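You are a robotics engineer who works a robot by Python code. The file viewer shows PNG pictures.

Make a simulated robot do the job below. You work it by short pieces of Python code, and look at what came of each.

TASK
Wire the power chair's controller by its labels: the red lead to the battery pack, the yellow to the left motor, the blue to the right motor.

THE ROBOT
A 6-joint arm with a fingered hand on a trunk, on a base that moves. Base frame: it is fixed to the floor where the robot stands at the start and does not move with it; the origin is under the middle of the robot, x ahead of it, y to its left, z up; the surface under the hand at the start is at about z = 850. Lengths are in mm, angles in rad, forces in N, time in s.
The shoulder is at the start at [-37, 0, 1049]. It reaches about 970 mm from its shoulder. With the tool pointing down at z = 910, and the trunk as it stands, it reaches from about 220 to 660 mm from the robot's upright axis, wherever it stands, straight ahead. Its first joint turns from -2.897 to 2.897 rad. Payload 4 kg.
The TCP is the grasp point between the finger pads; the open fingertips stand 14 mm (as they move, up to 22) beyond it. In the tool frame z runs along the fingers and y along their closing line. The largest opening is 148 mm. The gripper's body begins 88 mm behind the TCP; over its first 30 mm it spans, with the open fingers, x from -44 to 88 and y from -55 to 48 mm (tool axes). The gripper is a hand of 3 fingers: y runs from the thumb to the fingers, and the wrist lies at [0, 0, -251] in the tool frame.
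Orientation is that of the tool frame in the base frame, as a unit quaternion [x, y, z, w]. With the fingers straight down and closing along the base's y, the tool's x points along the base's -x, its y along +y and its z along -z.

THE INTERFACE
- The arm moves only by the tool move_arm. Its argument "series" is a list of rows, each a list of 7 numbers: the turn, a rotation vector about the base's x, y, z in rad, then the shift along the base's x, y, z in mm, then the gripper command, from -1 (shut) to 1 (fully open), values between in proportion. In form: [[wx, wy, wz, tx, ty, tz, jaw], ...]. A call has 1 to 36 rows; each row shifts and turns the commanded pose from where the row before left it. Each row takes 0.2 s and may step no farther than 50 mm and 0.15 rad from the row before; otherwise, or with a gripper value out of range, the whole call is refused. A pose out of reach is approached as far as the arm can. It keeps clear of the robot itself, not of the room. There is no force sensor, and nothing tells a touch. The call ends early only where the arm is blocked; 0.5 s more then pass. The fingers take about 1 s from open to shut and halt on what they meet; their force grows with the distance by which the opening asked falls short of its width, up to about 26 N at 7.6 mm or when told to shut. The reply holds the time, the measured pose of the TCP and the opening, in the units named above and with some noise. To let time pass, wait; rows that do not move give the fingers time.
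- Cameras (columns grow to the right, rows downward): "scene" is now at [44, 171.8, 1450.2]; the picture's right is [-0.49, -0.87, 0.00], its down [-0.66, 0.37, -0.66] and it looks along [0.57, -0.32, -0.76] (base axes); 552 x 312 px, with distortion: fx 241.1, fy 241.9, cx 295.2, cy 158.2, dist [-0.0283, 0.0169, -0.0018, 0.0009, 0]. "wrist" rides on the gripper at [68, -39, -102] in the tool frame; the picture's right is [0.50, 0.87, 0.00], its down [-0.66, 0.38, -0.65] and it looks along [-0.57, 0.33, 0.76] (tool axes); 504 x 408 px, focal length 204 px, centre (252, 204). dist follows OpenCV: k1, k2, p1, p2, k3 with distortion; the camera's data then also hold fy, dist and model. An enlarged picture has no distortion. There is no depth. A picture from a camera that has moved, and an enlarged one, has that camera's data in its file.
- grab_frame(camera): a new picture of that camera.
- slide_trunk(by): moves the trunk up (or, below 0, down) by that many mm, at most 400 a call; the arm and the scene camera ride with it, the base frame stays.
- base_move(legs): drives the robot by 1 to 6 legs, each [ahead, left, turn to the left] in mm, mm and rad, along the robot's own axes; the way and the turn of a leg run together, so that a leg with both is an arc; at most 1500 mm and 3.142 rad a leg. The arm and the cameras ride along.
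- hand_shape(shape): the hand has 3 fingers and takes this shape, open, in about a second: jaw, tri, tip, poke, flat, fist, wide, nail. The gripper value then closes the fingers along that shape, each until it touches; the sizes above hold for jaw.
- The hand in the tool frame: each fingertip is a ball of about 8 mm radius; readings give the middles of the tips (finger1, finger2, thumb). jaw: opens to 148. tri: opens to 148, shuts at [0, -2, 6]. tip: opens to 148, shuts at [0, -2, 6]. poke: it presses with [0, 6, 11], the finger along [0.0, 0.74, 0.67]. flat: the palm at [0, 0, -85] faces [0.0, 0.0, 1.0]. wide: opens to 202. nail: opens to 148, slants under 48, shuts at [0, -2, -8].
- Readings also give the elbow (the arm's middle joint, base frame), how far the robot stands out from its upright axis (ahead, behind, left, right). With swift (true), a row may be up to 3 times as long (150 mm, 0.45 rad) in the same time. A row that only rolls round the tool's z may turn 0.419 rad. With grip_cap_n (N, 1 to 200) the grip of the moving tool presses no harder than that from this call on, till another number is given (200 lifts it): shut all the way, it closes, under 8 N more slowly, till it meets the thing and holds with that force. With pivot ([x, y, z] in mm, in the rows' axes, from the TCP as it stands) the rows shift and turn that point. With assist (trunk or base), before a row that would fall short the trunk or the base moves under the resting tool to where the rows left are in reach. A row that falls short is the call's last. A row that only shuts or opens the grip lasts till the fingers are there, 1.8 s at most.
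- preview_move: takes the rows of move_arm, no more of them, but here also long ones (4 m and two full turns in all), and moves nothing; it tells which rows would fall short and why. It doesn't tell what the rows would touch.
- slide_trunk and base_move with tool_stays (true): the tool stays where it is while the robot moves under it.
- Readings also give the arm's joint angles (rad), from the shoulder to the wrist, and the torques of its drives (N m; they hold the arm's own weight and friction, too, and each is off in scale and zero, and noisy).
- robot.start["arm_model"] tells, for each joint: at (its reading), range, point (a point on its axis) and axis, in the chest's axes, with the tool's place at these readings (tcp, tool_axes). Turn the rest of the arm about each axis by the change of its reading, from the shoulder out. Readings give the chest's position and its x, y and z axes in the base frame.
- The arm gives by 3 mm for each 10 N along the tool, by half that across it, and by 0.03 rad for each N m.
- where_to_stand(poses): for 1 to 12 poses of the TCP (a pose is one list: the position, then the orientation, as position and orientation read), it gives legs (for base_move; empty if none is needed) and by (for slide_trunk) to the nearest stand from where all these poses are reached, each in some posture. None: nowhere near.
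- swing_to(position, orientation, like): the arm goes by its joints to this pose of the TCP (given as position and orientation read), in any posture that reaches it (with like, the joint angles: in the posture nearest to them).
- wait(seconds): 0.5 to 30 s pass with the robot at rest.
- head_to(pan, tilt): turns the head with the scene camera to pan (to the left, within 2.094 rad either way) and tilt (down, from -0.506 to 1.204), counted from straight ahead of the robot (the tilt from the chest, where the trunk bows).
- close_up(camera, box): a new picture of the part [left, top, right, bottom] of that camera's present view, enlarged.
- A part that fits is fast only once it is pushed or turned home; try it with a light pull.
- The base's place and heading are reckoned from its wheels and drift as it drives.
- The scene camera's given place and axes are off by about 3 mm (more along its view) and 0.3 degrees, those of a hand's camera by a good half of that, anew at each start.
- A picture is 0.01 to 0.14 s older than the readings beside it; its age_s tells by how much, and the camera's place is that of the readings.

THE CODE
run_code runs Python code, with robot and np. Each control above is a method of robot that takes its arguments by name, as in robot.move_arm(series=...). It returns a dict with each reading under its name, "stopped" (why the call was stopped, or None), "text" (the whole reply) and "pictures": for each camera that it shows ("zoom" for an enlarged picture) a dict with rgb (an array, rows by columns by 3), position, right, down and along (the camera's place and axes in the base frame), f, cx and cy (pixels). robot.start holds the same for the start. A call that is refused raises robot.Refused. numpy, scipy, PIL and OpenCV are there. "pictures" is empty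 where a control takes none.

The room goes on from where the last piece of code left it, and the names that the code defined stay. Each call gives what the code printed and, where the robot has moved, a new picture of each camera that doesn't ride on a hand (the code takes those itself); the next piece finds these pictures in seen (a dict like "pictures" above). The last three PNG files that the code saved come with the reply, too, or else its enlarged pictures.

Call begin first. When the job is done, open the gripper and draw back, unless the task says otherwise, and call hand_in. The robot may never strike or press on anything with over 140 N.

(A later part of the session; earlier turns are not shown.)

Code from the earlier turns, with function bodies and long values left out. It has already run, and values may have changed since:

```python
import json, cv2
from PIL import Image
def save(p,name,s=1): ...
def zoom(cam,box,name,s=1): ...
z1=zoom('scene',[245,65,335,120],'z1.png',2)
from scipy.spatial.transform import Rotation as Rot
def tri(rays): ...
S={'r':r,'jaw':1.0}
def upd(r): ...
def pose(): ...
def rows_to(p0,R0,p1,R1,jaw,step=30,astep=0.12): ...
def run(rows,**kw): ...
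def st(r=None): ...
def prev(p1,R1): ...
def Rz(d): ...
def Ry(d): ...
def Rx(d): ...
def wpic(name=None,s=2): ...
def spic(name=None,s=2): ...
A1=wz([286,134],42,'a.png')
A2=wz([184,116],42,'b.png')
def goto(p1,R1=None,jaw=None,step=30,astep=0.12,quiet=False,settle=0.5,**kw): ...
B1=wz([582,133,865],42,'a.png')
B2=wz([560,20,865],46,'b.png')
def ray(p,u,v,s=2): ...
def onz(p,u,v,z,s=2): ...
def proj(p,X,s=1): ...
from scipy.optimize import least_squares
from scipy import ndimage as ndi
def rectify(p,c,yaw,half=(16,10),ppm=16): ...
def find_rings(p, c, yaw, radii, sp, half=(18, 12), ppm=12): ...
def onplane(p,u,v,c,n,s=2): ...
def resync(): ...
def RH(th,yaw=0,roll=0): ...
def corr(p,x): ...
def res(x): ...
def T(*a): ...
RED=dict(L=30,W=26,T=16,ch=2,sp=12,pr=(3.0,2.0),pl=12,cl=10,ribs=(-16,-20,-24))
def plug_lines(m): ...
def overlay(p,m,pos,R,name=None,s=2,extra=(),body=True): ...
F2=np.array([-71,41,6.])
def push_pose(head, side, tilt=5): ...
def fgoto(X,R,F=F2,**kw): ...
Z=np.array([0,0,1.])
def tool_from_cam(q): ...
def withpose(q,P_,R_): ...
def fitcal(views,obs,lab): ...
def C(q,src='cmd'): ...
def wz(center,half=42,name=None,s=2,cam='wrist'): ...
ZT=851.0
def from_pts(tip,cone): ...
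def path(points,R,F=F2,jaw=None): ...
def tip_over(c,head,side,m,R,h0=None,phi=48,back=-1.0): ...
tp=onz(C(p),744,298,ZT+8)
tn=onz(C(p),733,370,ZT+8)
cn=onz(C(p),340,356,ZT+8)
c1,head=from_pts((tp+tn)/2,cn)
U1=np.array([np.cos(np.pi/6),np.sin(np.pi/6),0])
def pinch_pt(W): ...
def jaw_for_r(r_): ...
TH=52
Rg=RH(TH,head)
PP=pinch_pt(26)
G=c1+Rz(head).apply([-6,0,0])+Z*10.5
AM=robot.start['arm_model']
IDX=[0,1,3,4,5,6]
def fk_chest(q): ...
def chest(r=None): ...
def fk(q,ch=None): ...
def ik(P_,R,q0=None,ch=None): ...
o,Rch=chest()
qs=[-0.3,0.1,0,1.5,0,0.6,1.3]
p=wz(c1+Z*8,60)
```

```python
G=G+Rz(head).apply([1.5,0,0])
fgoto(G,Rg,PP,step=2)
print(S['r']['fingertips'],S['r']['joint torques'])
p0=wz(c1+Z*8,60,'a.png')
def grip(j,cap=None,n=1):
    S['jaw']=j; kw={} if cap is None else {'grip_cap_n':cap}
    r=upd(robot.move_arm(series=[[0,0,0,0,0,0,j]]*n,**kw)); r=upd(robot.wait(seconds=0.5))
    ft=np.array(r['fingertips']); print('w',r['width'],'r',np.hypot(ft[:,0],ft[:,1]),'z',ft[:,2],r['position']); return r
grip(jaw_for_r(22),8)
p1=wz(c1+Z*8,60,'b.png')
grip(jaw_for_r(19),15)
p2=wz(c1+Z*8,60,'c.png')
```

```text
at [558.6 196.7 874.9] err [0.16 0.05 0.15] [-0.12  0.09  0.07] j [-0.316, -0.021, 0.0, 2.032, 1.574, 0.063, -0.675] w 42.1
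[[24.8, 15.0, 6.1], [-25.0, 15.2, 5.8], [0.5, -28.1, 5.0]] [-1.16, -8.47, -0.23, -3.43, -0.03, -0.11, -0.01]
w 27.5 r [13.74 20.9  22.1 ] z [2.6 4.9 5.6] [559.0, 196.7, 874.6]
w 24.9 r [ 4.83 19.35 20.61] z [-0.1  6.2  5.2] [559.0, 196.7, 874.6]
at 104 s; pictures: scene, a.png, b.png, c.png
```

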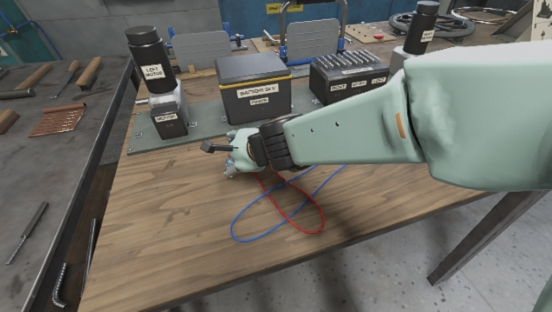

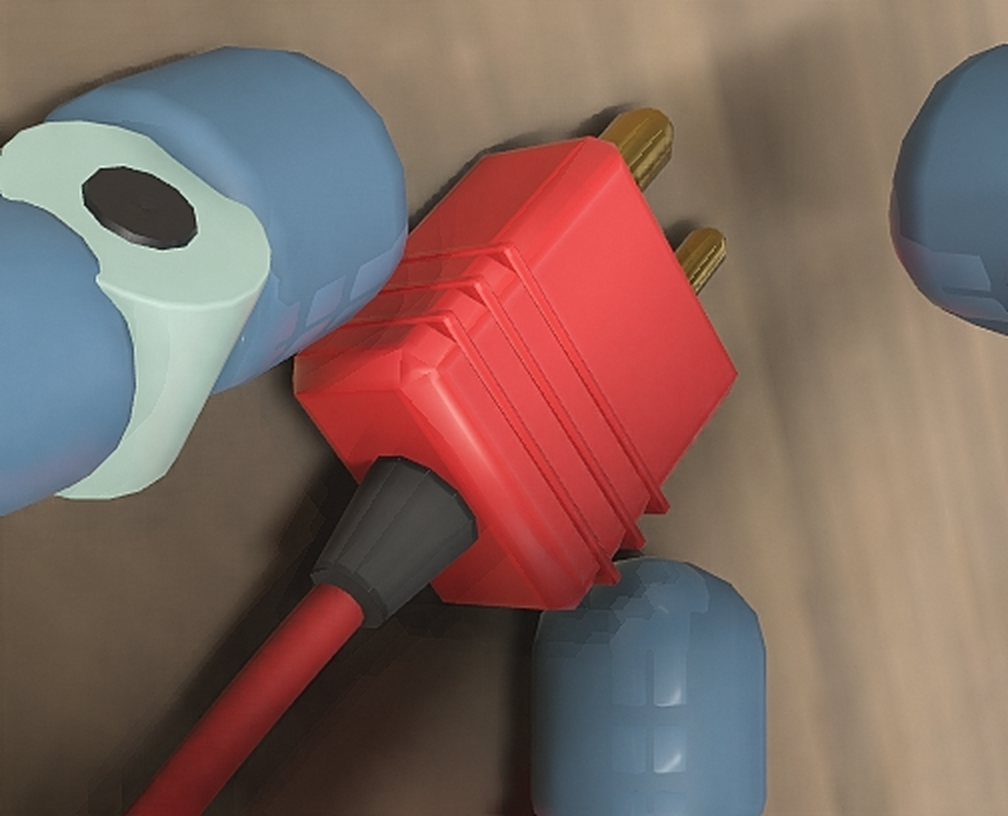

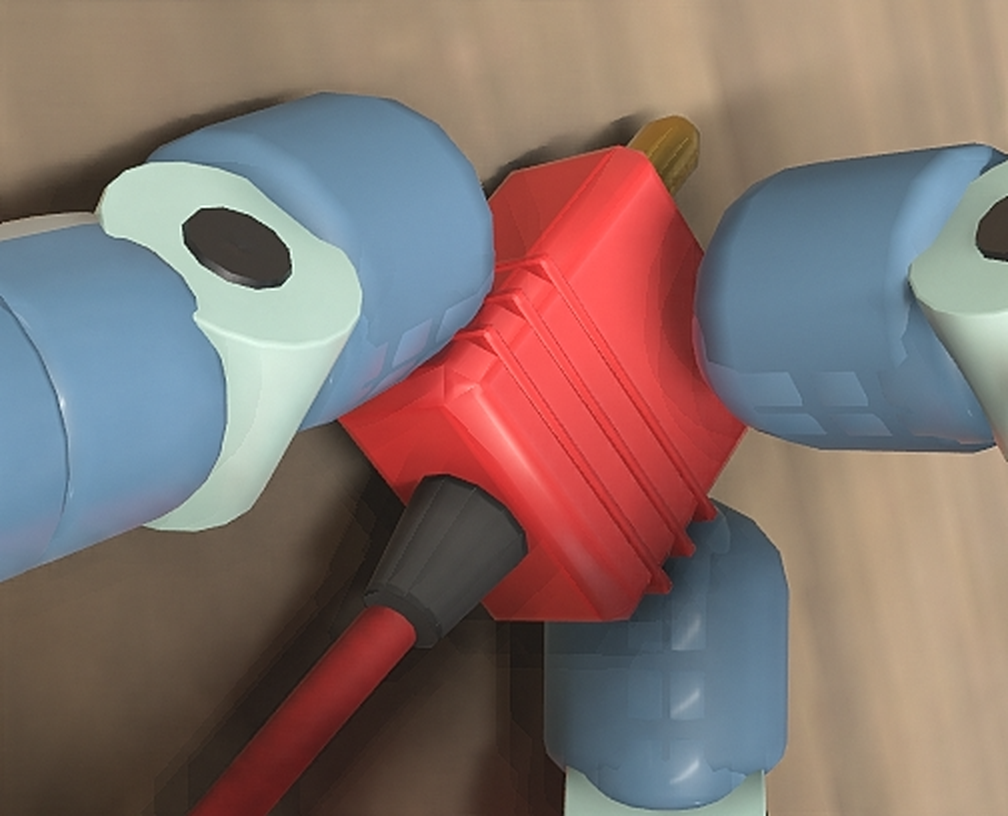

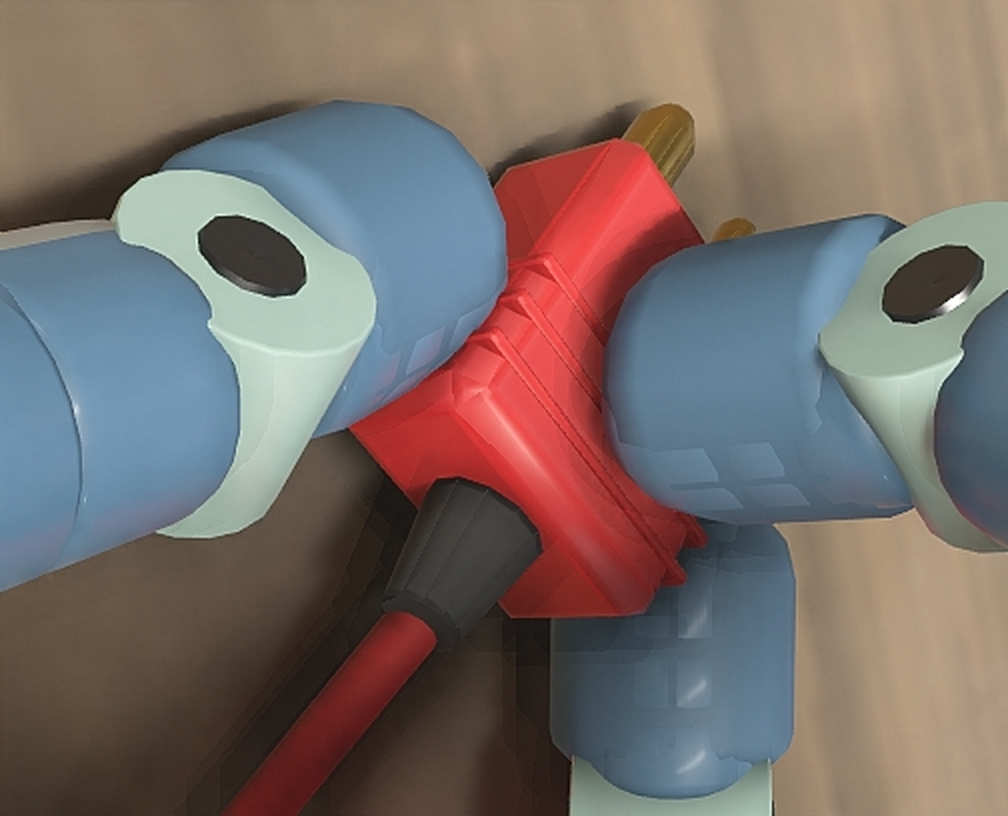

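```python
goto(S['cp']+Z*10,step=2.5)
def fts():
    ft=np.array(S['r']['fingertips']); print('w',S['r']['width'],'r',np.hypot(ft[:,0],ft[:,1]),'z',ft[:,2])
fts()
CZ=[250,182]
p3=wz(CZ,50,'a.png')
goto(S['cp']+Z*30,step=4); fts()
p4=wz(CZ,50,'b.png')
q=wz(c1+Z*48,46,'c.png',cam='scene')
```

```text
at [560.4 197.1 884.1] err [ 1.96  0.45 -0.65] [-0.06 -0.34 -0.16] j [-0.318, -0.033, 0.0, 2.025, 1.335, 0.063, -0.436] w 25.7
w 25.7 r [ 6.19 20.8  20.7 ] z [0.  6.2 6.2]
at [559.5 196.3 914.5] err [ 1.06 -0.35 -0.25] [-0.19 -0.24 -0.26] j [-0.325, -0.073, 0.0, 1.974, 0.475, 0.12, 0.429] w 25.3
w 25.3 r [ 3.88 20.27 20.6 ] z [-2.   5.2  5. ]
at 109 s; pictures: scene, a.png, b.png, c.png
```

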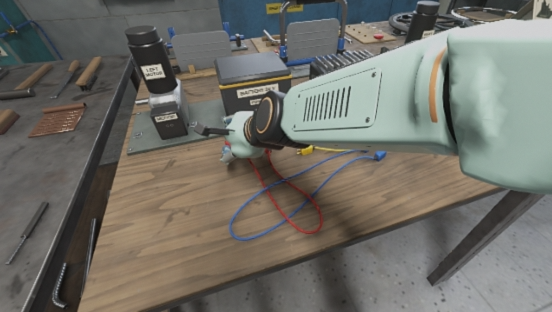

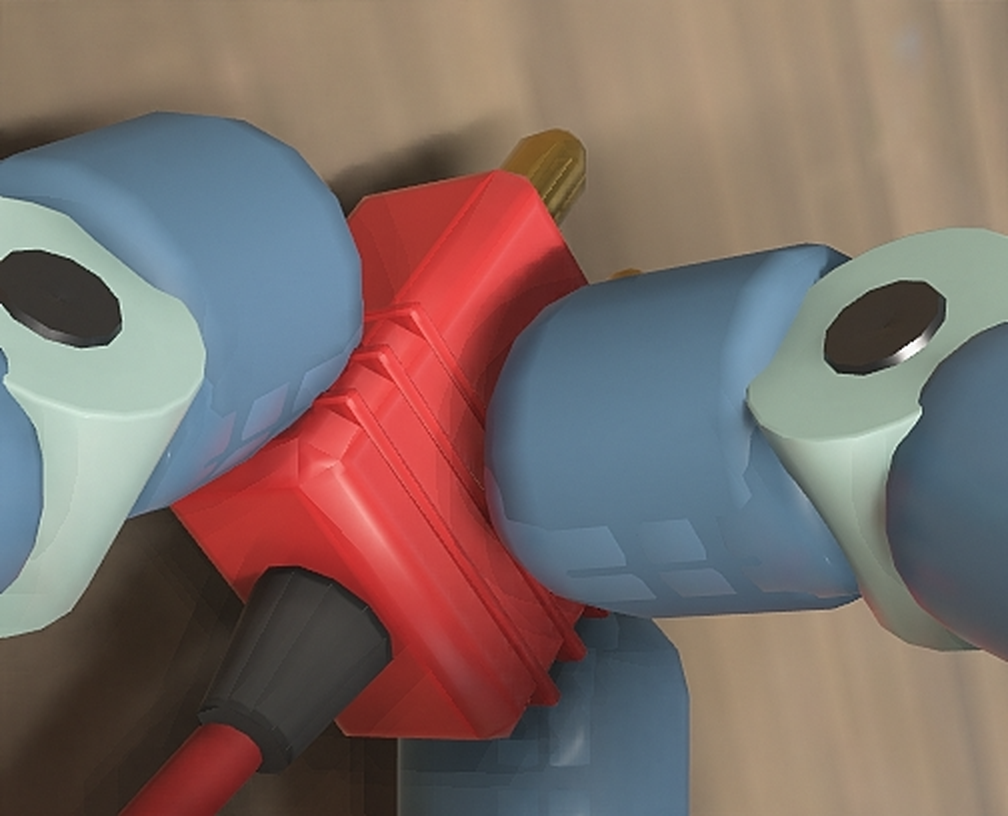

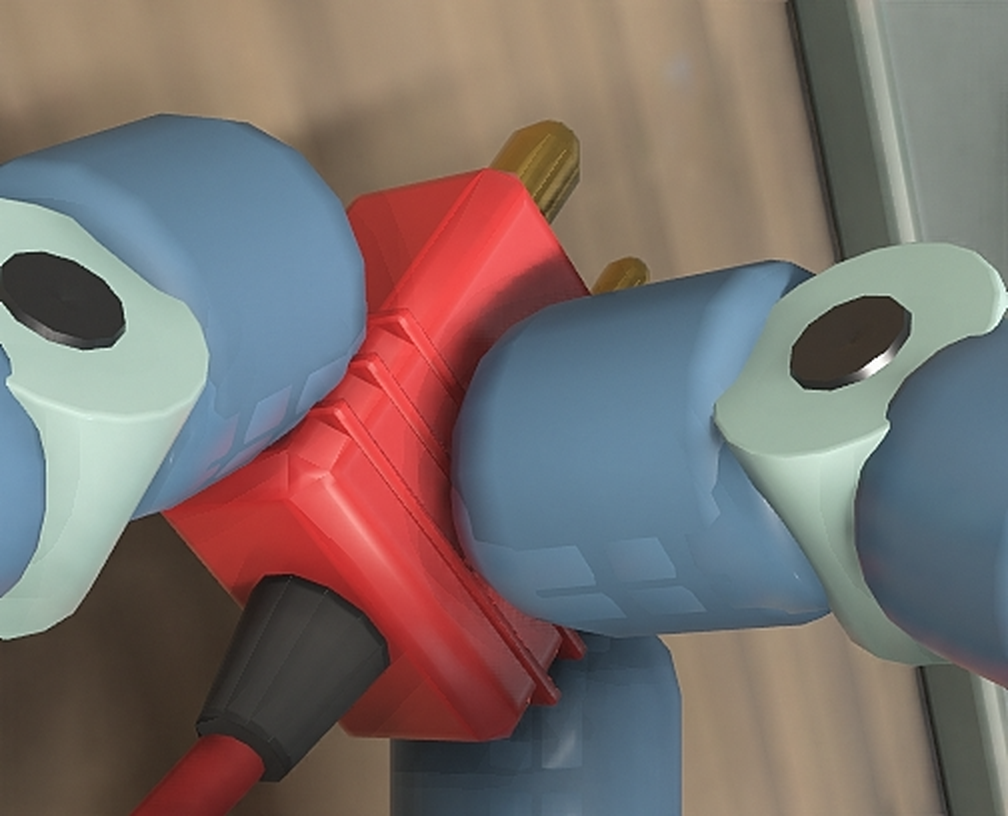

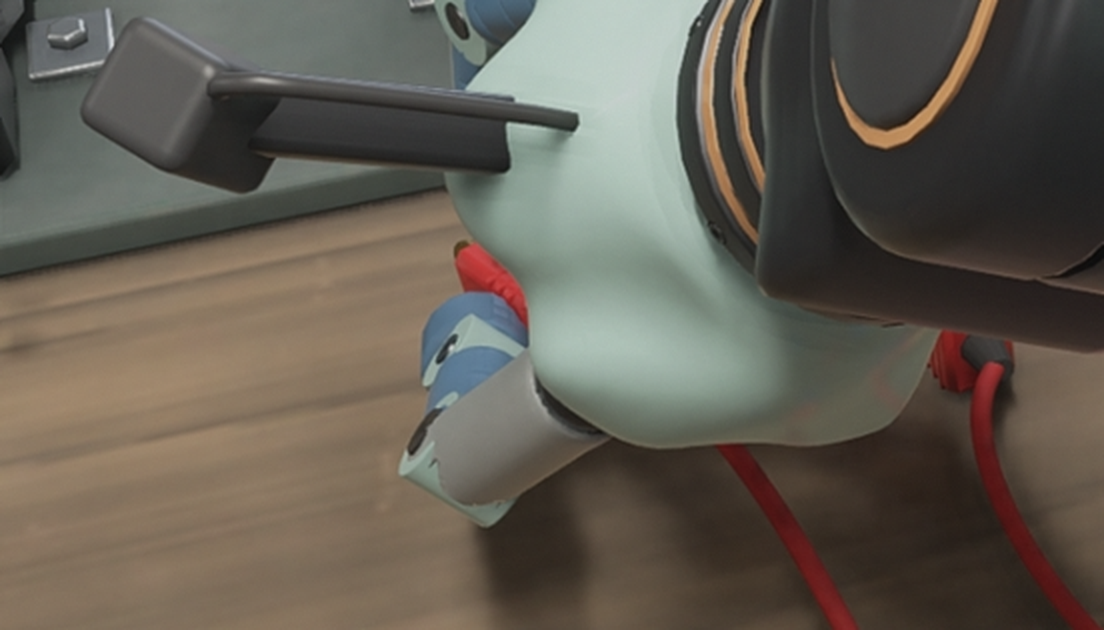

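```python
def parts(m):
    L,W,T_,c=m['L'],m['W']/2,m['T']/2,m['ch']; out={}
    v=[]
    for sx,xc in ((1,0),(-1,-L)):
        for sy in (1,-1):
            for sz in (1,-1):
                v+=[[xc,sy*(W-c),sz*(T_-c)],[xc-sx*c,sy*W,sz*(T_-c)],[xc-sx*c,sy*(W-c),sz*T_]]
    out['body']=np.array(v,float)
    for i in range(3):
        x=m['rx']-i*m['rd']
        out['rib%d'%i]=np.array([[x+sx*m['rt']/2,sy*(W+m['ro']),sz*(T_+m['ro'])] for sx in(1,-1) for sy in(1,-1) for sz in(1,-1)])
    an=np.linspace(0,2*np.pi,20,endpoint=False)
    for k,y,r_ in (('pinL',m['sp']/2,m['r1']),('pinR',-m['sp']/2,m['r2'])):
        prof=[(0,r_),(m['pl']-m['ta']*r_,r_),(m['pl']-m['tb']*r_,m['tc']*r_),(m['pl'],0.15*r_)]
        out[k]=np.array([[x,y+rr*np.cos(a),rr*np.sin(a)] for x,rr in prof for a in an])
    out['cone']=np.array([[x,rr*np.cos(a),rr*np.sin(a)] for x,rr in ((-L,m['c1']),(-L-m['cl'],m['c2'])) for a in an])
    return out
RED=dict(L=30,W=26,T=16,ch=2,sp=12,r1=3.,r2=2.,pl=12,ta=1.1,tb=0.15,tc=0.5,cl=10,c1=4.8,c2=3.2,rx=-16,rd=4,rt=1.0,ro=0.2,col='red')
def outline(q,m,pos,R,step=3):
    P_=parts(m); H={};UV={}
    for k,v in P_.items():
        UV[k]=proj(q,R.apply(v)+pos); H[k]=cv2.convexHull(UV[k].astype('f4'),returnPoints=False)[:,0]
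    out=[]
    for k in P_:
        uv=UV[k];h=H[k];cen=uv.mean(0);acc=0
        for a,b in zip(h,np.roll(h,-1)):
            d=uv[b]-uv[a];l=np.linalg.norm(d)
            if l<1e-3: continue
            n=np.array([d[1],-d[0]])/l
            if n@(uv[a]-cen)<0:n=-n
            st_=step if k=='body' else step*0.6
            ts=np.arange(acc,l,st_); acc=(acc-l)%st_
            for t in ts/l:
                x=uv[a]+t*d
                ok=True
                for k2 in P_:
                    if k2==k or (k=='body' and k2.startswith('pin')): continue
                    if cv2.pointPolygonTest(UV[k2][H[k2]].astype('f4'),(float(x[0]),float(x[1])),True)>-1.0: ok=False;break
                if ok and k=='cone' and P_[k][a][0]<-m['L']-1 and P_[k][b][0]<-m['L']-1: ok=False
                if ok: out.append((k,a,b,t,x,n))
    return out
def occl_mask(q,m):
    im=cv2.GaussianBlur(q['rgb'],(0,0),1).astype(float); r_,g_,b_=im[...,0],im[...,1],im[...,2]
    blue=(b_>r_*1.2)&(b_>r_+8); mint=(g_>r_*1.06)&(g_>r_+6)&(b_>r_*0.98)&(g_>105)
    if m['col']=='blue': blue&=~(b_>g_*1.42); mint&=g_>b_*0.95
    return ndi.binary_dilation(blue|mint,iterations=3)
def matches(q,m,pos,R,rad):
    if 'lab' not in q:
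        lab=cv2.cvtColor(cv2.GaussianBlur(q['rgb'],(0,0),0.7).astype('f4')/255,cv2.COLOR_RGB2Lab); lab[...,0]*=0.5; q['lab']=lab
    occ=occl_mask(q,m); lab=q['lab']; Hh,Ww=occ.shape; out=[]
    ds=np.arange(-rad-1,rad+1.01,0.25)
    for k,a,b,t,x,n in outline(q,m,pos,R):
        if not(rad+2<x[0]<Ww-rad-2 and rad+2<x[1]<Hh-rad-2): continue
        xi=x-n*2
        if occ[int(xi[1]),int(xi[0])] or any(x0<2*x[0]<x1 and y0<2*x[1]<y1 for x0,y0,x1,y1 in q.get('skip',())): continue
        P_=x+ds[:,None]*n-0.5
        v=np.stack([ndi.map_coordinates(lab[...,c],[P_[:,1],P_[:,0]],order=1) for c in range(3)],1)
        g=np.linalg.norm(v[8:]-v[:-8],axis=1); dd=ds[4:-4]
        i=np.argmax(g*np.exp(-0.5*(dd/(rad*0.9))**2))
        lo,hi=max(0,i-4),min(len(g),i+5); w=np.clip(g[lo:hi]-0.7*g[i],0,None)
        if g[i]<3.5 or i in(0,len(g)-1): continue
        out.append((k,a,b,t,x+n*(w@dd[lo:hi])/w.sum(),n))
    return out
def resid(q,P_,pos,R,ms):
    if not ms: return np.zeros(0)
    X=np.array([P_[k][a]*(1-t)+P_[k][b]*t for k,a,b,t,_,_ in ms])
    return np.sum((proj(q,R.apply(X)+pos)-np.array([z[4] for z in ms]))*np.array([z[5] for z in ms]),1)
def fit_edges(q,m,pos,R,rads=(10,7,5,3,3),prior=None):
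    for rad in rads:
        ms=matches(q,m,pos,R,rad); P_=parts(m)
        def rs(x):
            p2=pos+x[:3];R2=Rot.from_rotvec(x[3:]/30)*R
            return np.r_[resid(q,P_,p2,R2,ms),x*0.15,prior(p2,R2) if prior else []]
        f=least_squares(rs,np.zeros(6),loss='cauchy',f_scale=max(0.6,rad/5))
        pos=pos+f.x[:3];R=Rot.from_rotvec(f.x[3:]/30)*R
    e_=np.abs(f.fun[:len(ms)])
    return pos,R,(len(ms),round(float(np.median(e_)),2),round(float(np.mean(e_<1)),2))
def draw(q,m,pos,R,name=None,s=2,extra=(),rings=None):
    im=np.array(Image.fromarray(q['rgb']).resize((q['rgb'].shape[1]*s,q['rgb'].shape[0]*s),Image.LANCZOS))
    for k,a,b,t,x,n in outline(q,m,pos,R): cv2.circle(im,(int(x[0]*s),int(x[1]*s)),1,(0,255,0) if k.startswith('pin') else (0,255,255),-1)
    for X in extra:
        u=proj(q,X,s)[0]; cv2.drawMarker(im,(int(u[0]),int(u[1])),(255,0,255),cv2.MARKER_CROSS,10,1)
    if name: Image.fromarray(im).save(name)
    return im
views=[(C(p0),c1+Z*8+Rz(head).apply([16,0,0]),Rz(head)),(C(B1),np.array([591.7,119.9,864.8]),Rz(11.5)*Rx(90)),(C(B1),np.array([584.2,159.2,864.8]),Rz(10.7)*Rx(90)),(C(A1),np.array([584.2,159.2,864.8]),Rz(10.7)*Rx(90))]
ims=[]
for i,(q,pos,R) in enumerate(views):
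    pos,R,inf=fit_edges(q,RED,pos,R); print(pos,R.as_euler('ZYX',degrees=True),inf); views[i]=(q,pos,R)
    if i in (0,1,3): draw(q,RED,pos,R,'abcc'[i]+'.png')
```

```text
[573.72 204.44 859.57] [20.38  6.76  1.29] (336, 0.34, 0.81)
[593.65 120.94 862.56] [10.46 -0.74 90.46] (263, 0.27, 0.85)
[585.99 160.25 862.62] [10.51 -0.53 90.5 ] (267, 0.26, 0.85)
[584.57 159.97 864.28] [10.6  -1.69 90.36] (284, 0.25, 0.93)
at 109 s; pictures: a.png, b.png, c.png
```

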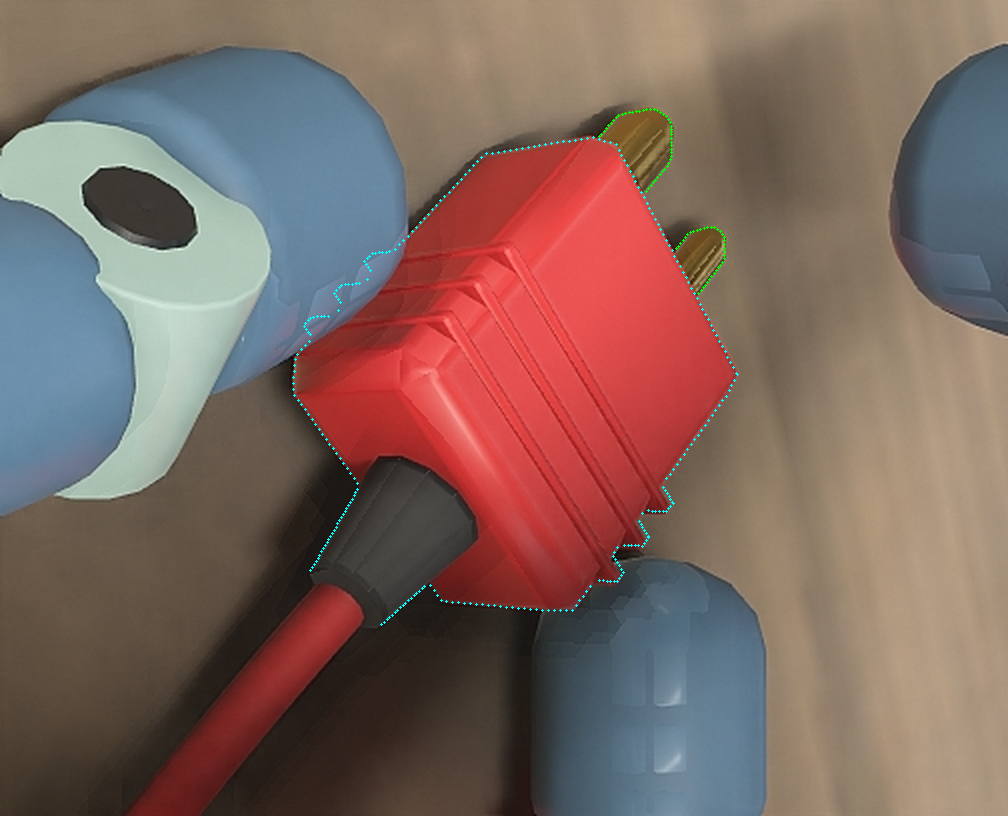

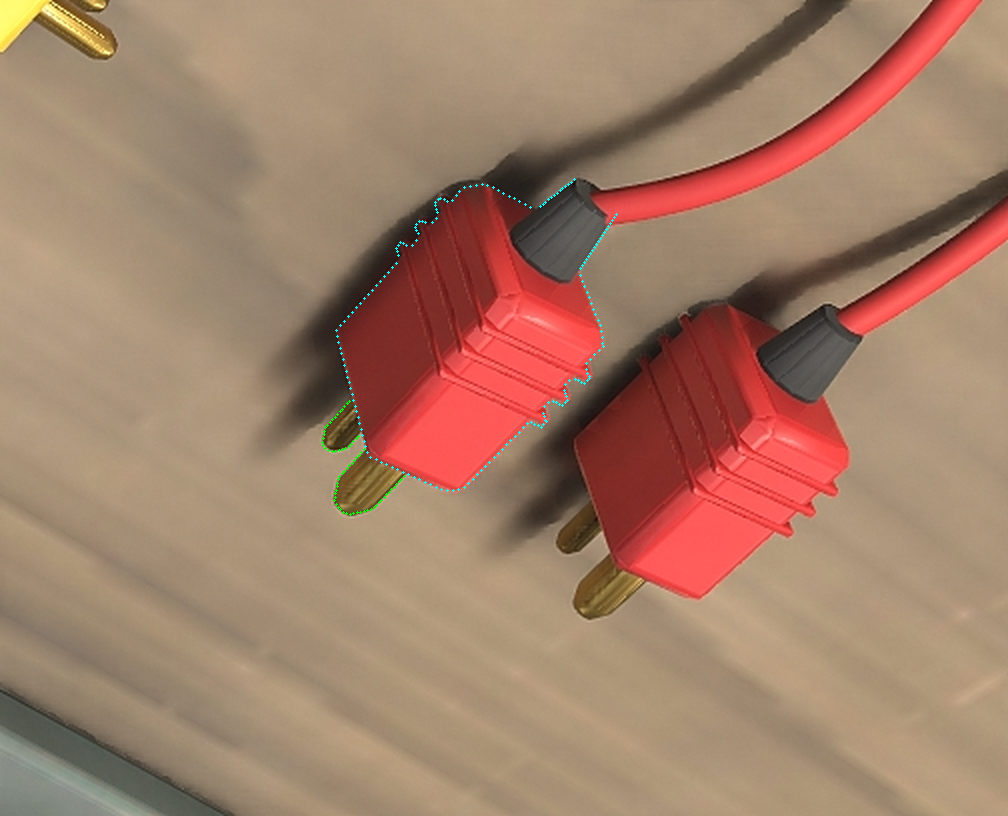

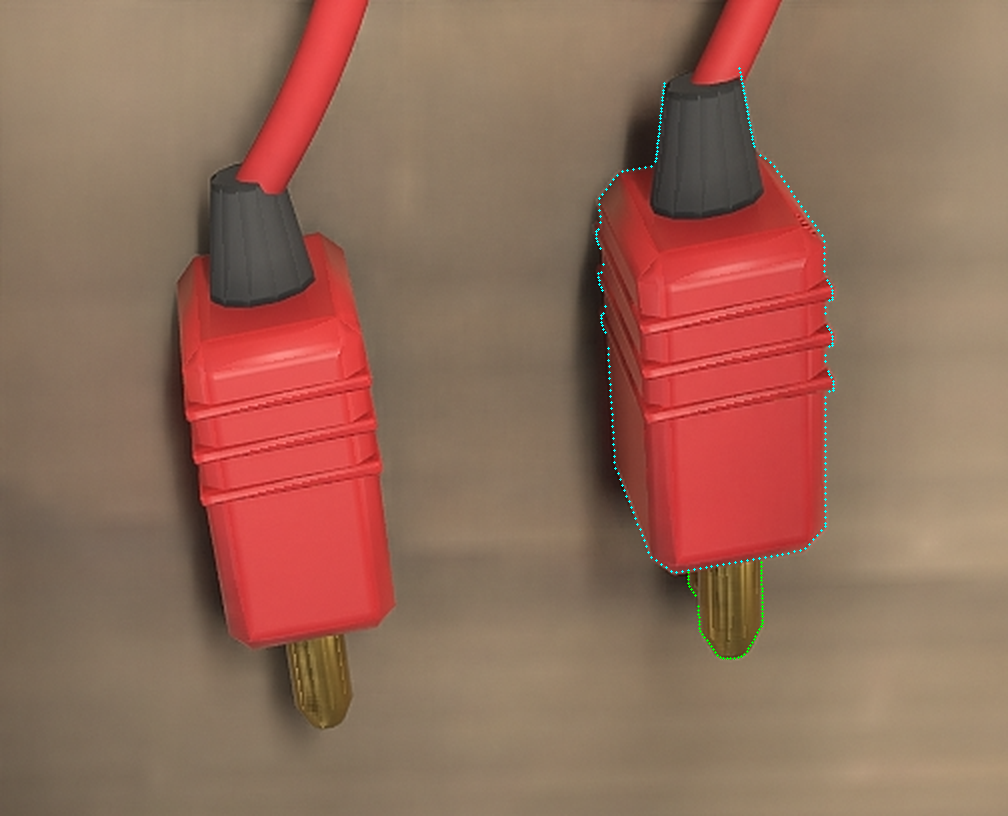

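```python
def fit_shape(views,m,keys):
    m=dict(m)
    for it in range(3):
        MS=[matches(q,m,pos,R,3) for q,pos,R in views]; x0=np.array([m[k] for k in keys],float)
        def rs(x):
            m2=dict(m); m2.update(zip(keys,x0+x[:len(keys)])); P_=parts(m2); out=[x[:len(keys)]*2]
            for i,((q,pos,R),ms) in enumerate(zip(views,MS)):
                y=x[len(keys)+6*i:len(keys)+6*i+6]; out+=[resid(q,P_,pos+y[:3],Rot.from_rotvec(y[3:]/30)*R,ms),y*0.05]
            return np.concatenate(out)
        f=least_squares(rs,np.zeros(len(keys)+6*len(views)),loss='cauchy',f_scale=0.6)
        m.update(zip(keys,x0+f.x[:len(keys)]))
        for i,(q,pos,R) in enumerate(views):
            y=f.x[len(keys)+6*i:len(keys)+6*i+6]; views[i]=(q,pos+y[:3],Rot.from_rotvec(y[3:]/30)*R)
    print({k:round(float(m[k]),2) for k in keys})
    for q,pos,R in views: print(pos,R.as_euler('ZYX',degrees=True))
    return m
q=C(A1); views.append((q,)+fit_edges(q,RED,np.array([592,120.5,864.3]),Rz(10.6)*Rx(90))[:2])
RED=fit_shape(views,RED,['L','T','ch','sp','r1','r2','pl','ta','tb','tc','c1','c2','rx','rd','rt','ro'])
def inhand(q,pos,R):
    P_,Rt=q['tool']; return Rt.inv().apply(pos-P_),Rt.inv()*R
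def fromhand(q,h):
    P_,Rt=q['tool']; return P_+Rt.apply(h[0]),Rt*h[1]
hh=inhand(*views[0])
for nm,pp in (('p1',p1),('p2',p2),('p3',p3),('p4',p4)):
    q=C(pp); pos,R=fromhand(q,hh)
    pos,R,inf=fit_edges(q,RED,pos,R,rads=(20,14,10,7,5,3,3)); hh=inhand(q,pos,R)
    print(nm,pos,R.as_euler('ZYX',degrees=True),inf,'rel pinch',R.inv().apply(q['tool'][0]+q['tool'][1].apply(-U1*10.2+[0,0,5.5])-pos))
    draw(q,RED,pos,R,{'p1':'a','p2':'a','p3':'b','p4':'c'}[nm]+'.png')
```

```text
{'L': 30.21, 'T': 16.15, 'ch': 1.9, 'sp': 12.11, 'r1': 2.89, 'r2': 1.88, 'pl': 11.97, 'ta': 0.89, 'tb': 0.03, 'tc': 0.58, 'c1': 5.0, 'c2': 3.23, 'rx': -16.69, 'rd': 4.06, 'rt': 0.9, 'ro': 0.28}
[574.51 204.13 858.46] [20.06  7.48  0.74]
[594.86 123.15 859.75] [10.99  0.01 89.97]
[587.12 162.89 859.86] [11.12  0.17 89.93]
[585.99 160.88 860.57] [10.86 -0.08 90.03]
[593.68 121.11 860.47] [10.86 -0.12 89.97]
p1 [575.86 202.86 860.77] [21.29  9.02 -1.75] (235, 0.13, 1.0) rel pinch [-20.6    0.35  -0.66]
p2 [576.08 203.66 860.99] [23.69  9.61 -2.23] (201, 0.17, 1.0) rel pinch [-21.04   0.59  -1.16]
p3 [575.84 203.15 870.12] [22.25  9.54  0.73] (223, 0.24, 0.99) rel pinch [-20.7    0.41  -0.24]
p4 [575.6  203.59 900.11] [24.27  8.52  0.06] (267, 0.22, 1.0) rel pinch [-20.66   0.61   0.15]
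at 109 s; pictures: a.png, b.png, c.png
```

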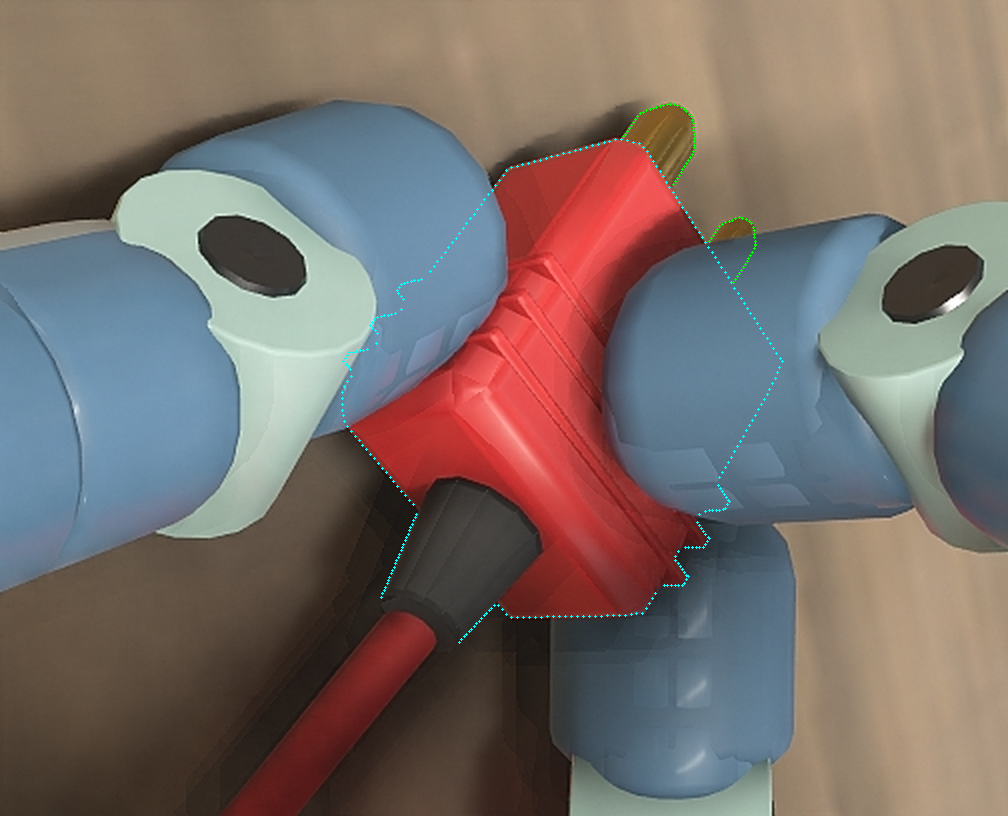

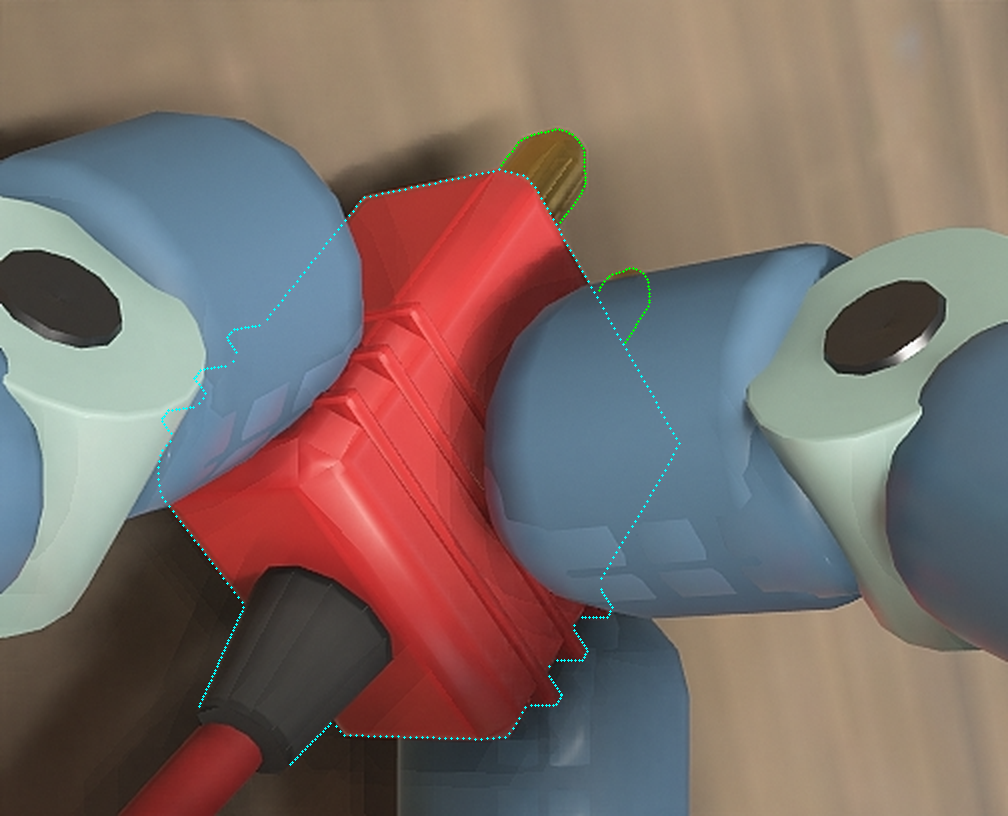

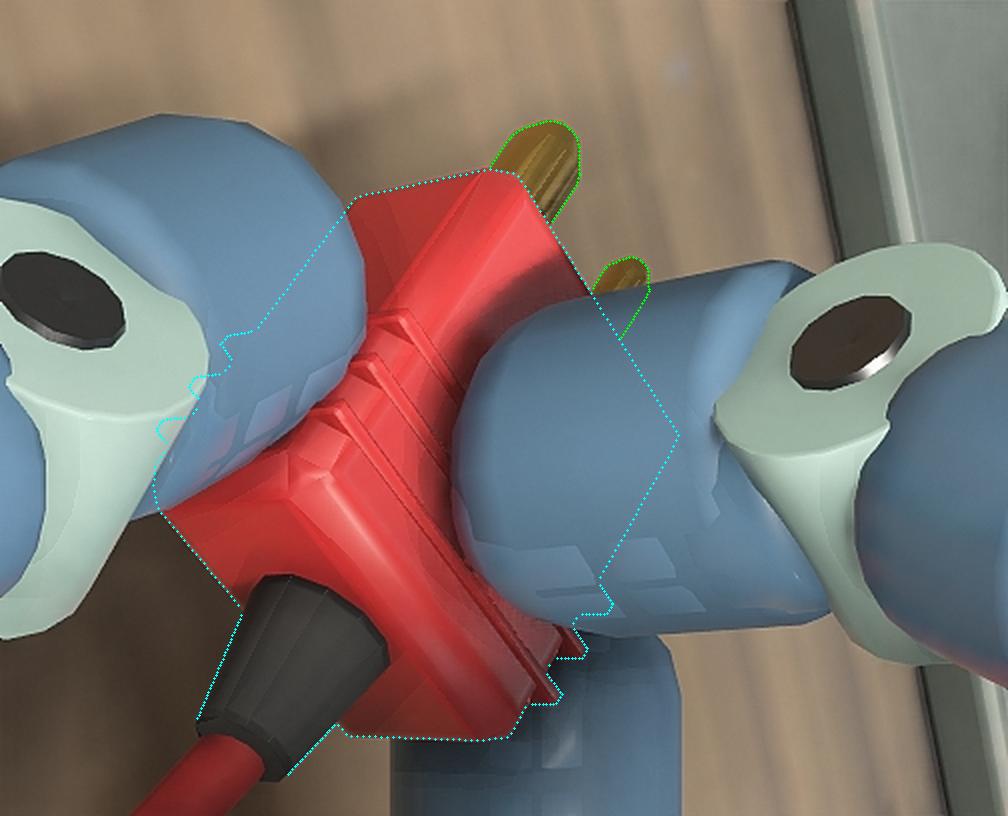

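```python
for k in ('L','W','T','ch','sp','r1','r2','pl','c1','c2','rx','rd'): RED[k]/=1.008
def ortho(q,name=None,xr=(280,780),yr=(480,-620),ppm=1.1,z=853):
    xs=np.arange(xr[1],xr[0],-1/ppm); ys=np.arange(yr[0],yr[1],-1/ppm); Y,X=np.meshgrid(ys,xs)
    uv=proj(q,np.stack([X,Y,0*X+z],-1).reshape(-1,3)).reshape(X.shape+(2,))-0.5
    im=cv2.remap(q['rgb'],uv[...,0].astype('f4'),uv[...,1].astype('f4'),cv2.INTER_CUBIC)
    for x in range(int(np.ceil(xr[0]/100))*100,xr[1],100):
        v=int((xr[1]-x)*ppm); im[v,::4]=255; cv2.putText(im,str(x),(2,v-2),0,0.4,(255,255,255),1)
    for y in range(int(np.ceil(yr[1]/100))*100,yr[0],100):
        u=min(int((yr[0]-y)*ppm),im.shape[1]-1); im[::4,u]=255; cv2.putText(im,str(y),(u+2,im.shape[0]-4),0,0.4,(255,255,255),1)
    if name: Image.fromarray(im).save(name)
    return im
q=dict(robot.start['pictures']['scene']); print(q['right']*100)
for k in ('right','down','along'): q[k]=z1[k]
ortho(q,'a.png');
```

```text
[-49.13 -87.1    0.  ]
at 109 s; pictures: a.png
```

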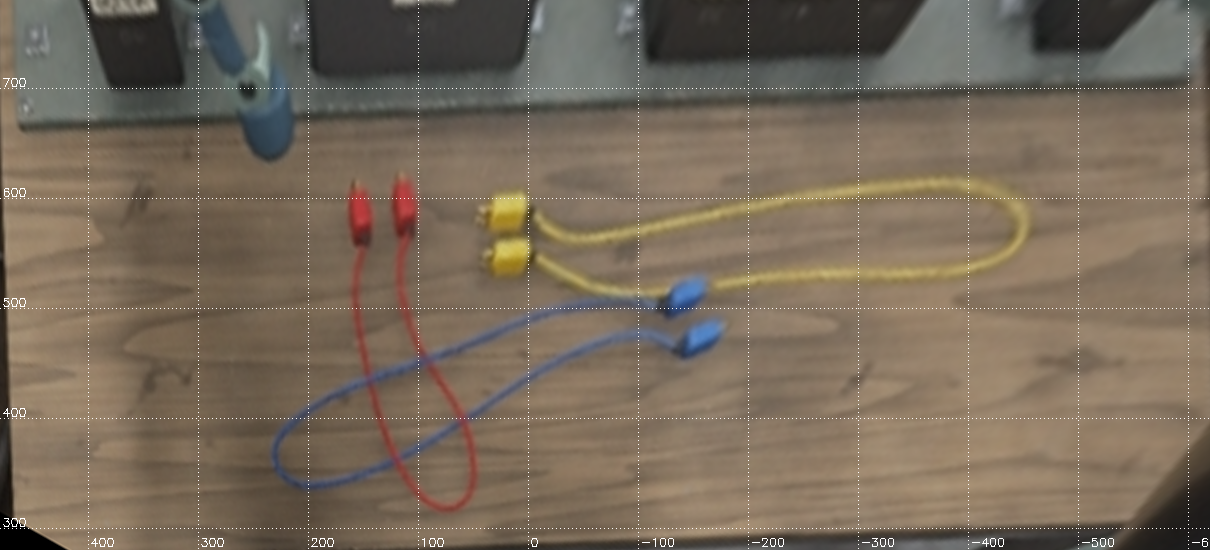

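```python
fgoto(G+Z*0.3,Rg,PP,step=4)
grip(jaw_for_r(30))
p=wz(CZ,50); q=C(p); pos,R,inf=fit_edges(q,RED,views[0][1],views[0][2],rads=(20,14,10,7,5,3,3)); print(pos,R.as_euler('ZYX',degrees=True),inf); RED1=(pos,R)
draw(q,RED,pos,R,'a.png')
goto(S['cp']+Z*60,step=5)
# yellow shape
YEL=dict(RED); YEL.update(W=21.5,T=15,sp=10.5,r1=1.9,r2=1.9,col='yellow')
yv=[]
for q in (C(A2),C(B2)):
    for pos,h in (([575.7,40.7,861.5],93.5),([535.7,38.3,861.5],93.5)):
        a,b,inf=fit_edges(q,YEL,np.array(pos),Rz(h)*Rx(90),rads=(14,10,7,5,3)); print(a,b.as_euler('ZYX',degrees=True),inf); yv.append((q,a,b))
YEL=fit_shape(yv,YEL,['W','T','ch','sp','r1','r2','pl','c1','c2','rx'])
draw(yv[0][0],YEL,*yv[0][1:],'b.png');draw(yv[3][0],YEL,*yv[3][1:],'c.png');
```

```text
at [561.3 196.5 874.5] err [ 2.86 -0.15 -0.55] [-0.26  0.18 -0.03] j [-0.316, -0.021, 0.0, 2.028, 1.477, 0.063, -0.579] w 25.3
w 43.8 r [28.75 30.02 30.6 ] z [6.  6.1 6.7] [561.2, 196.5, 874.8]
[574.75 204.18 859.11] [23.79  7.74  0.66] (454, 0.18, 1.0)
at [560.3 195.9 935. ] err [ 1.86 -0.75 -0.05] [-0.2  -0.1  -0.12] j [-0.328, -0.096, 0.0, 1.941, 0.304, 0.173, 0.602] w 44.4
[574.77  40.97 861.76] [93.59 -0.5  89.95] (288, 0.18, 0.93)
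[534.97  38.52 861.57] [93.61 -0.59 90.26] (295, 0.13, 0.97)
[576.25  40.92 860.2 ] [93.2   0.65 89.91] (246, 0.22, 0.91)
[536.24  38.5  860.26] [93.37  0.69 90.01] (229, 0.17, 0.97)
{'W': 21.53, 'T': 14.91, 'ch': 1.91, 'sp': 9.76, 'r1': 1.89, 'r2': 1.97, 'pl': 11.69, 'c1': 5.0, 'c2': 3.21, 'rx': -16.55}
[574.63  41.11 862.15] [93.55 -0.54 90.36]
[534.86  38.74 862.15] [93.52 -0.53 90.46]
[576.06  40.73 860.78] [93.14  0.52 90.14]
[536.12  38.28 860.91] [93.31  0.59 90.2 ]
at 117 s; pictures: scene, a.png, b.png, c.png
```

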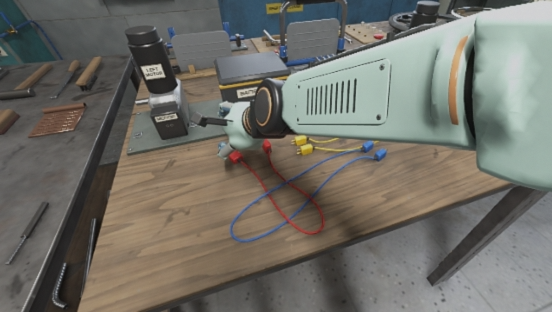

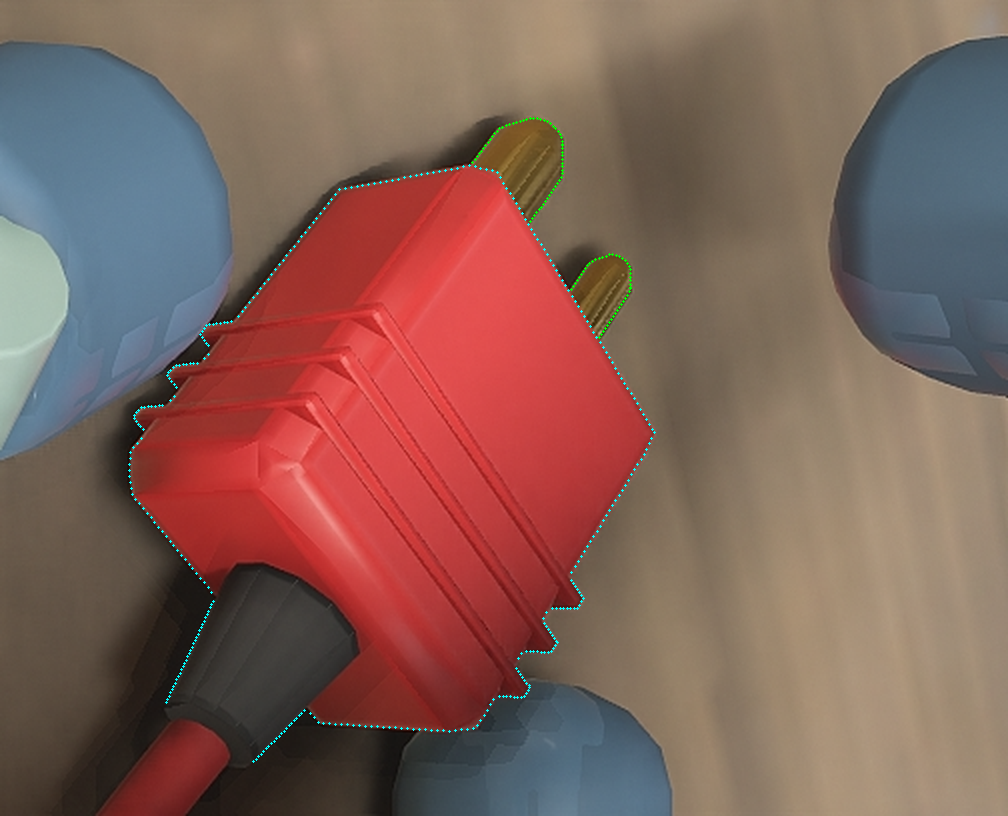

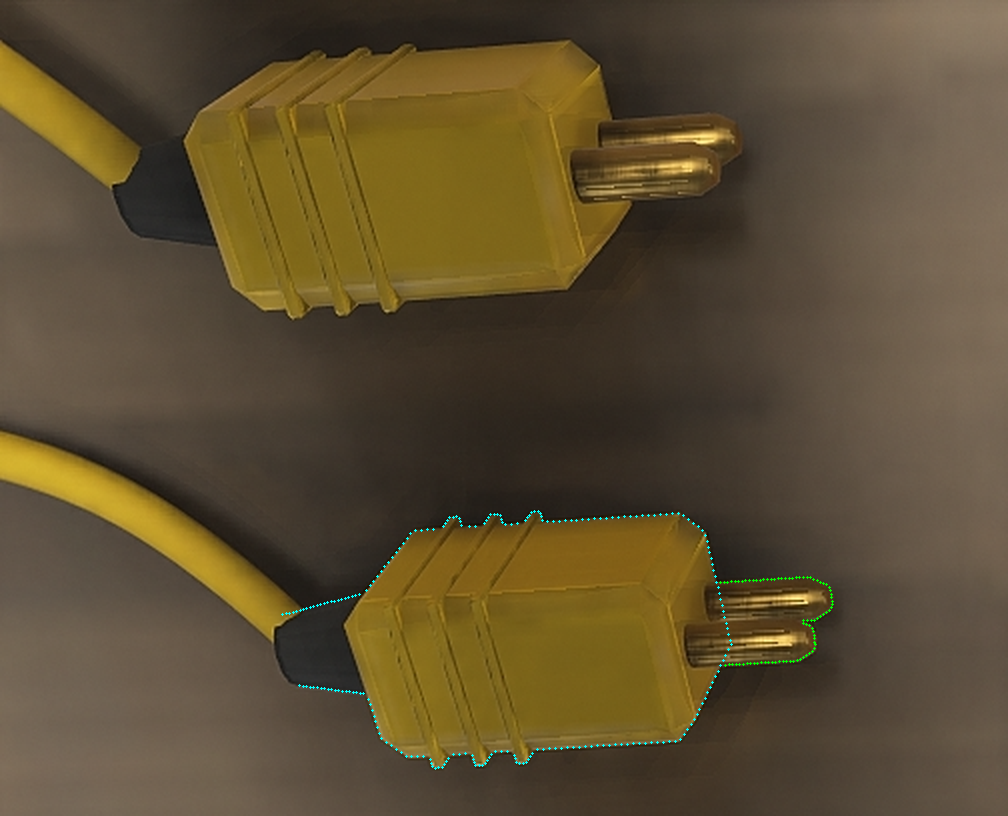

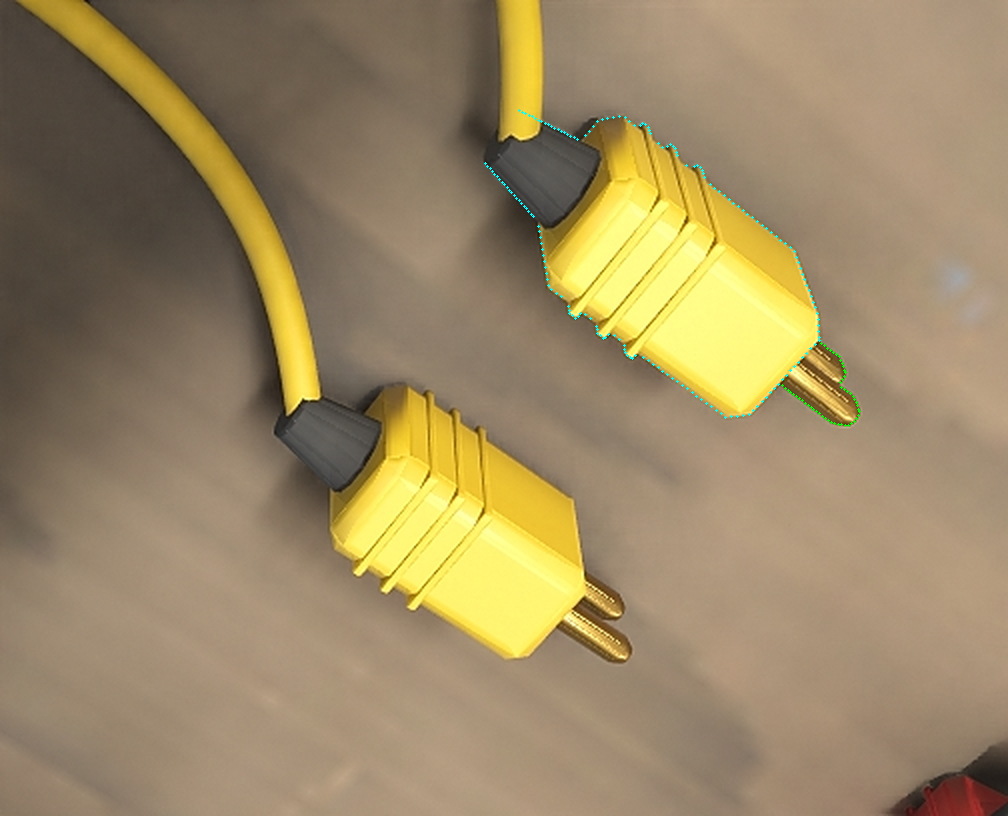

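```python
YEL.update(W=21.8,T=15,sp=10,r1=1.87,r2=1.87,pl=11.85,c1=4.96,c2=3.2,rx=-16.55)
def centre(pos,R):
    c=pos+R.apply([-15,0,0]); c[2]=ZT; d=R.apply([1,0,0]); return c,np.degrees(np.arctan2(d[1],d[0]))
cA,hA=centre(np.array([535.3,38.5,862]),Rz(93.5)); cB,hB=centre(np.array([575.2,41,862]),Rz(93.5))
Rp=push_pose(hA,1,8); pts=tip_over(cA,hA,1,YEL,Rp,phi=78,h0=18)
goto(S['cp']+[-20,0,50],step=20)
fgoto(pts[0]+Z*110,Rp,jaw=1)
fgoto(pts[0]+Z*22,Rp,step=20)
p=wz(cA+Z*11+[15,0,0],60); q=C(p)
for pos in ([535.3,38.5,862],[575.2,41,862]):
    a,b,inf=fit_edges(q,YEL,np.array(pos),Rz(93.5)*Rx(90),rads=(14,10,7,5,3)); print(a,b.as_euler('ZYX',degrees=True),inf)
draw(q,YEL,a,b,'a.png',extra=[S['cp']+S['cR'].apply(F2),pts[0]]); wpic('b.png');
```

```text
at [540.  196.3 983.5] err [ 1.56 -0.35 -1.55] [-0.2  -0.1  -0.12] j [-0.36, -0.187, 0.0, 1.902, 0.08, 0.291, 0.838] w 44.4
at [476.2  19.9 991.3] err [ 1.16  1.12 -2.05] [ 0.11 -0.12  0.06] j [-0.054, 0.152, 0.0, 1.131, -0.016, 1.752, -1.059] w 147.6
at [476.5  19.3 903.9] err [ 1.46  0.52 -1.45] [ 0.11 -0.12  0.06] j [-0.051, 0.148, 0.0, 1.391, -0.014, 1.496, -1.058] w 147.6
[534.89  36.58 862.61] [93.27  0.3  89.83] (292, 0.19, 0.97)
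[575.02  38.88 862.32] [93.06  0.51 89.45] (239, 0.22, 0.82)
at 124 s; pictures: scene, a.png, b.png
```

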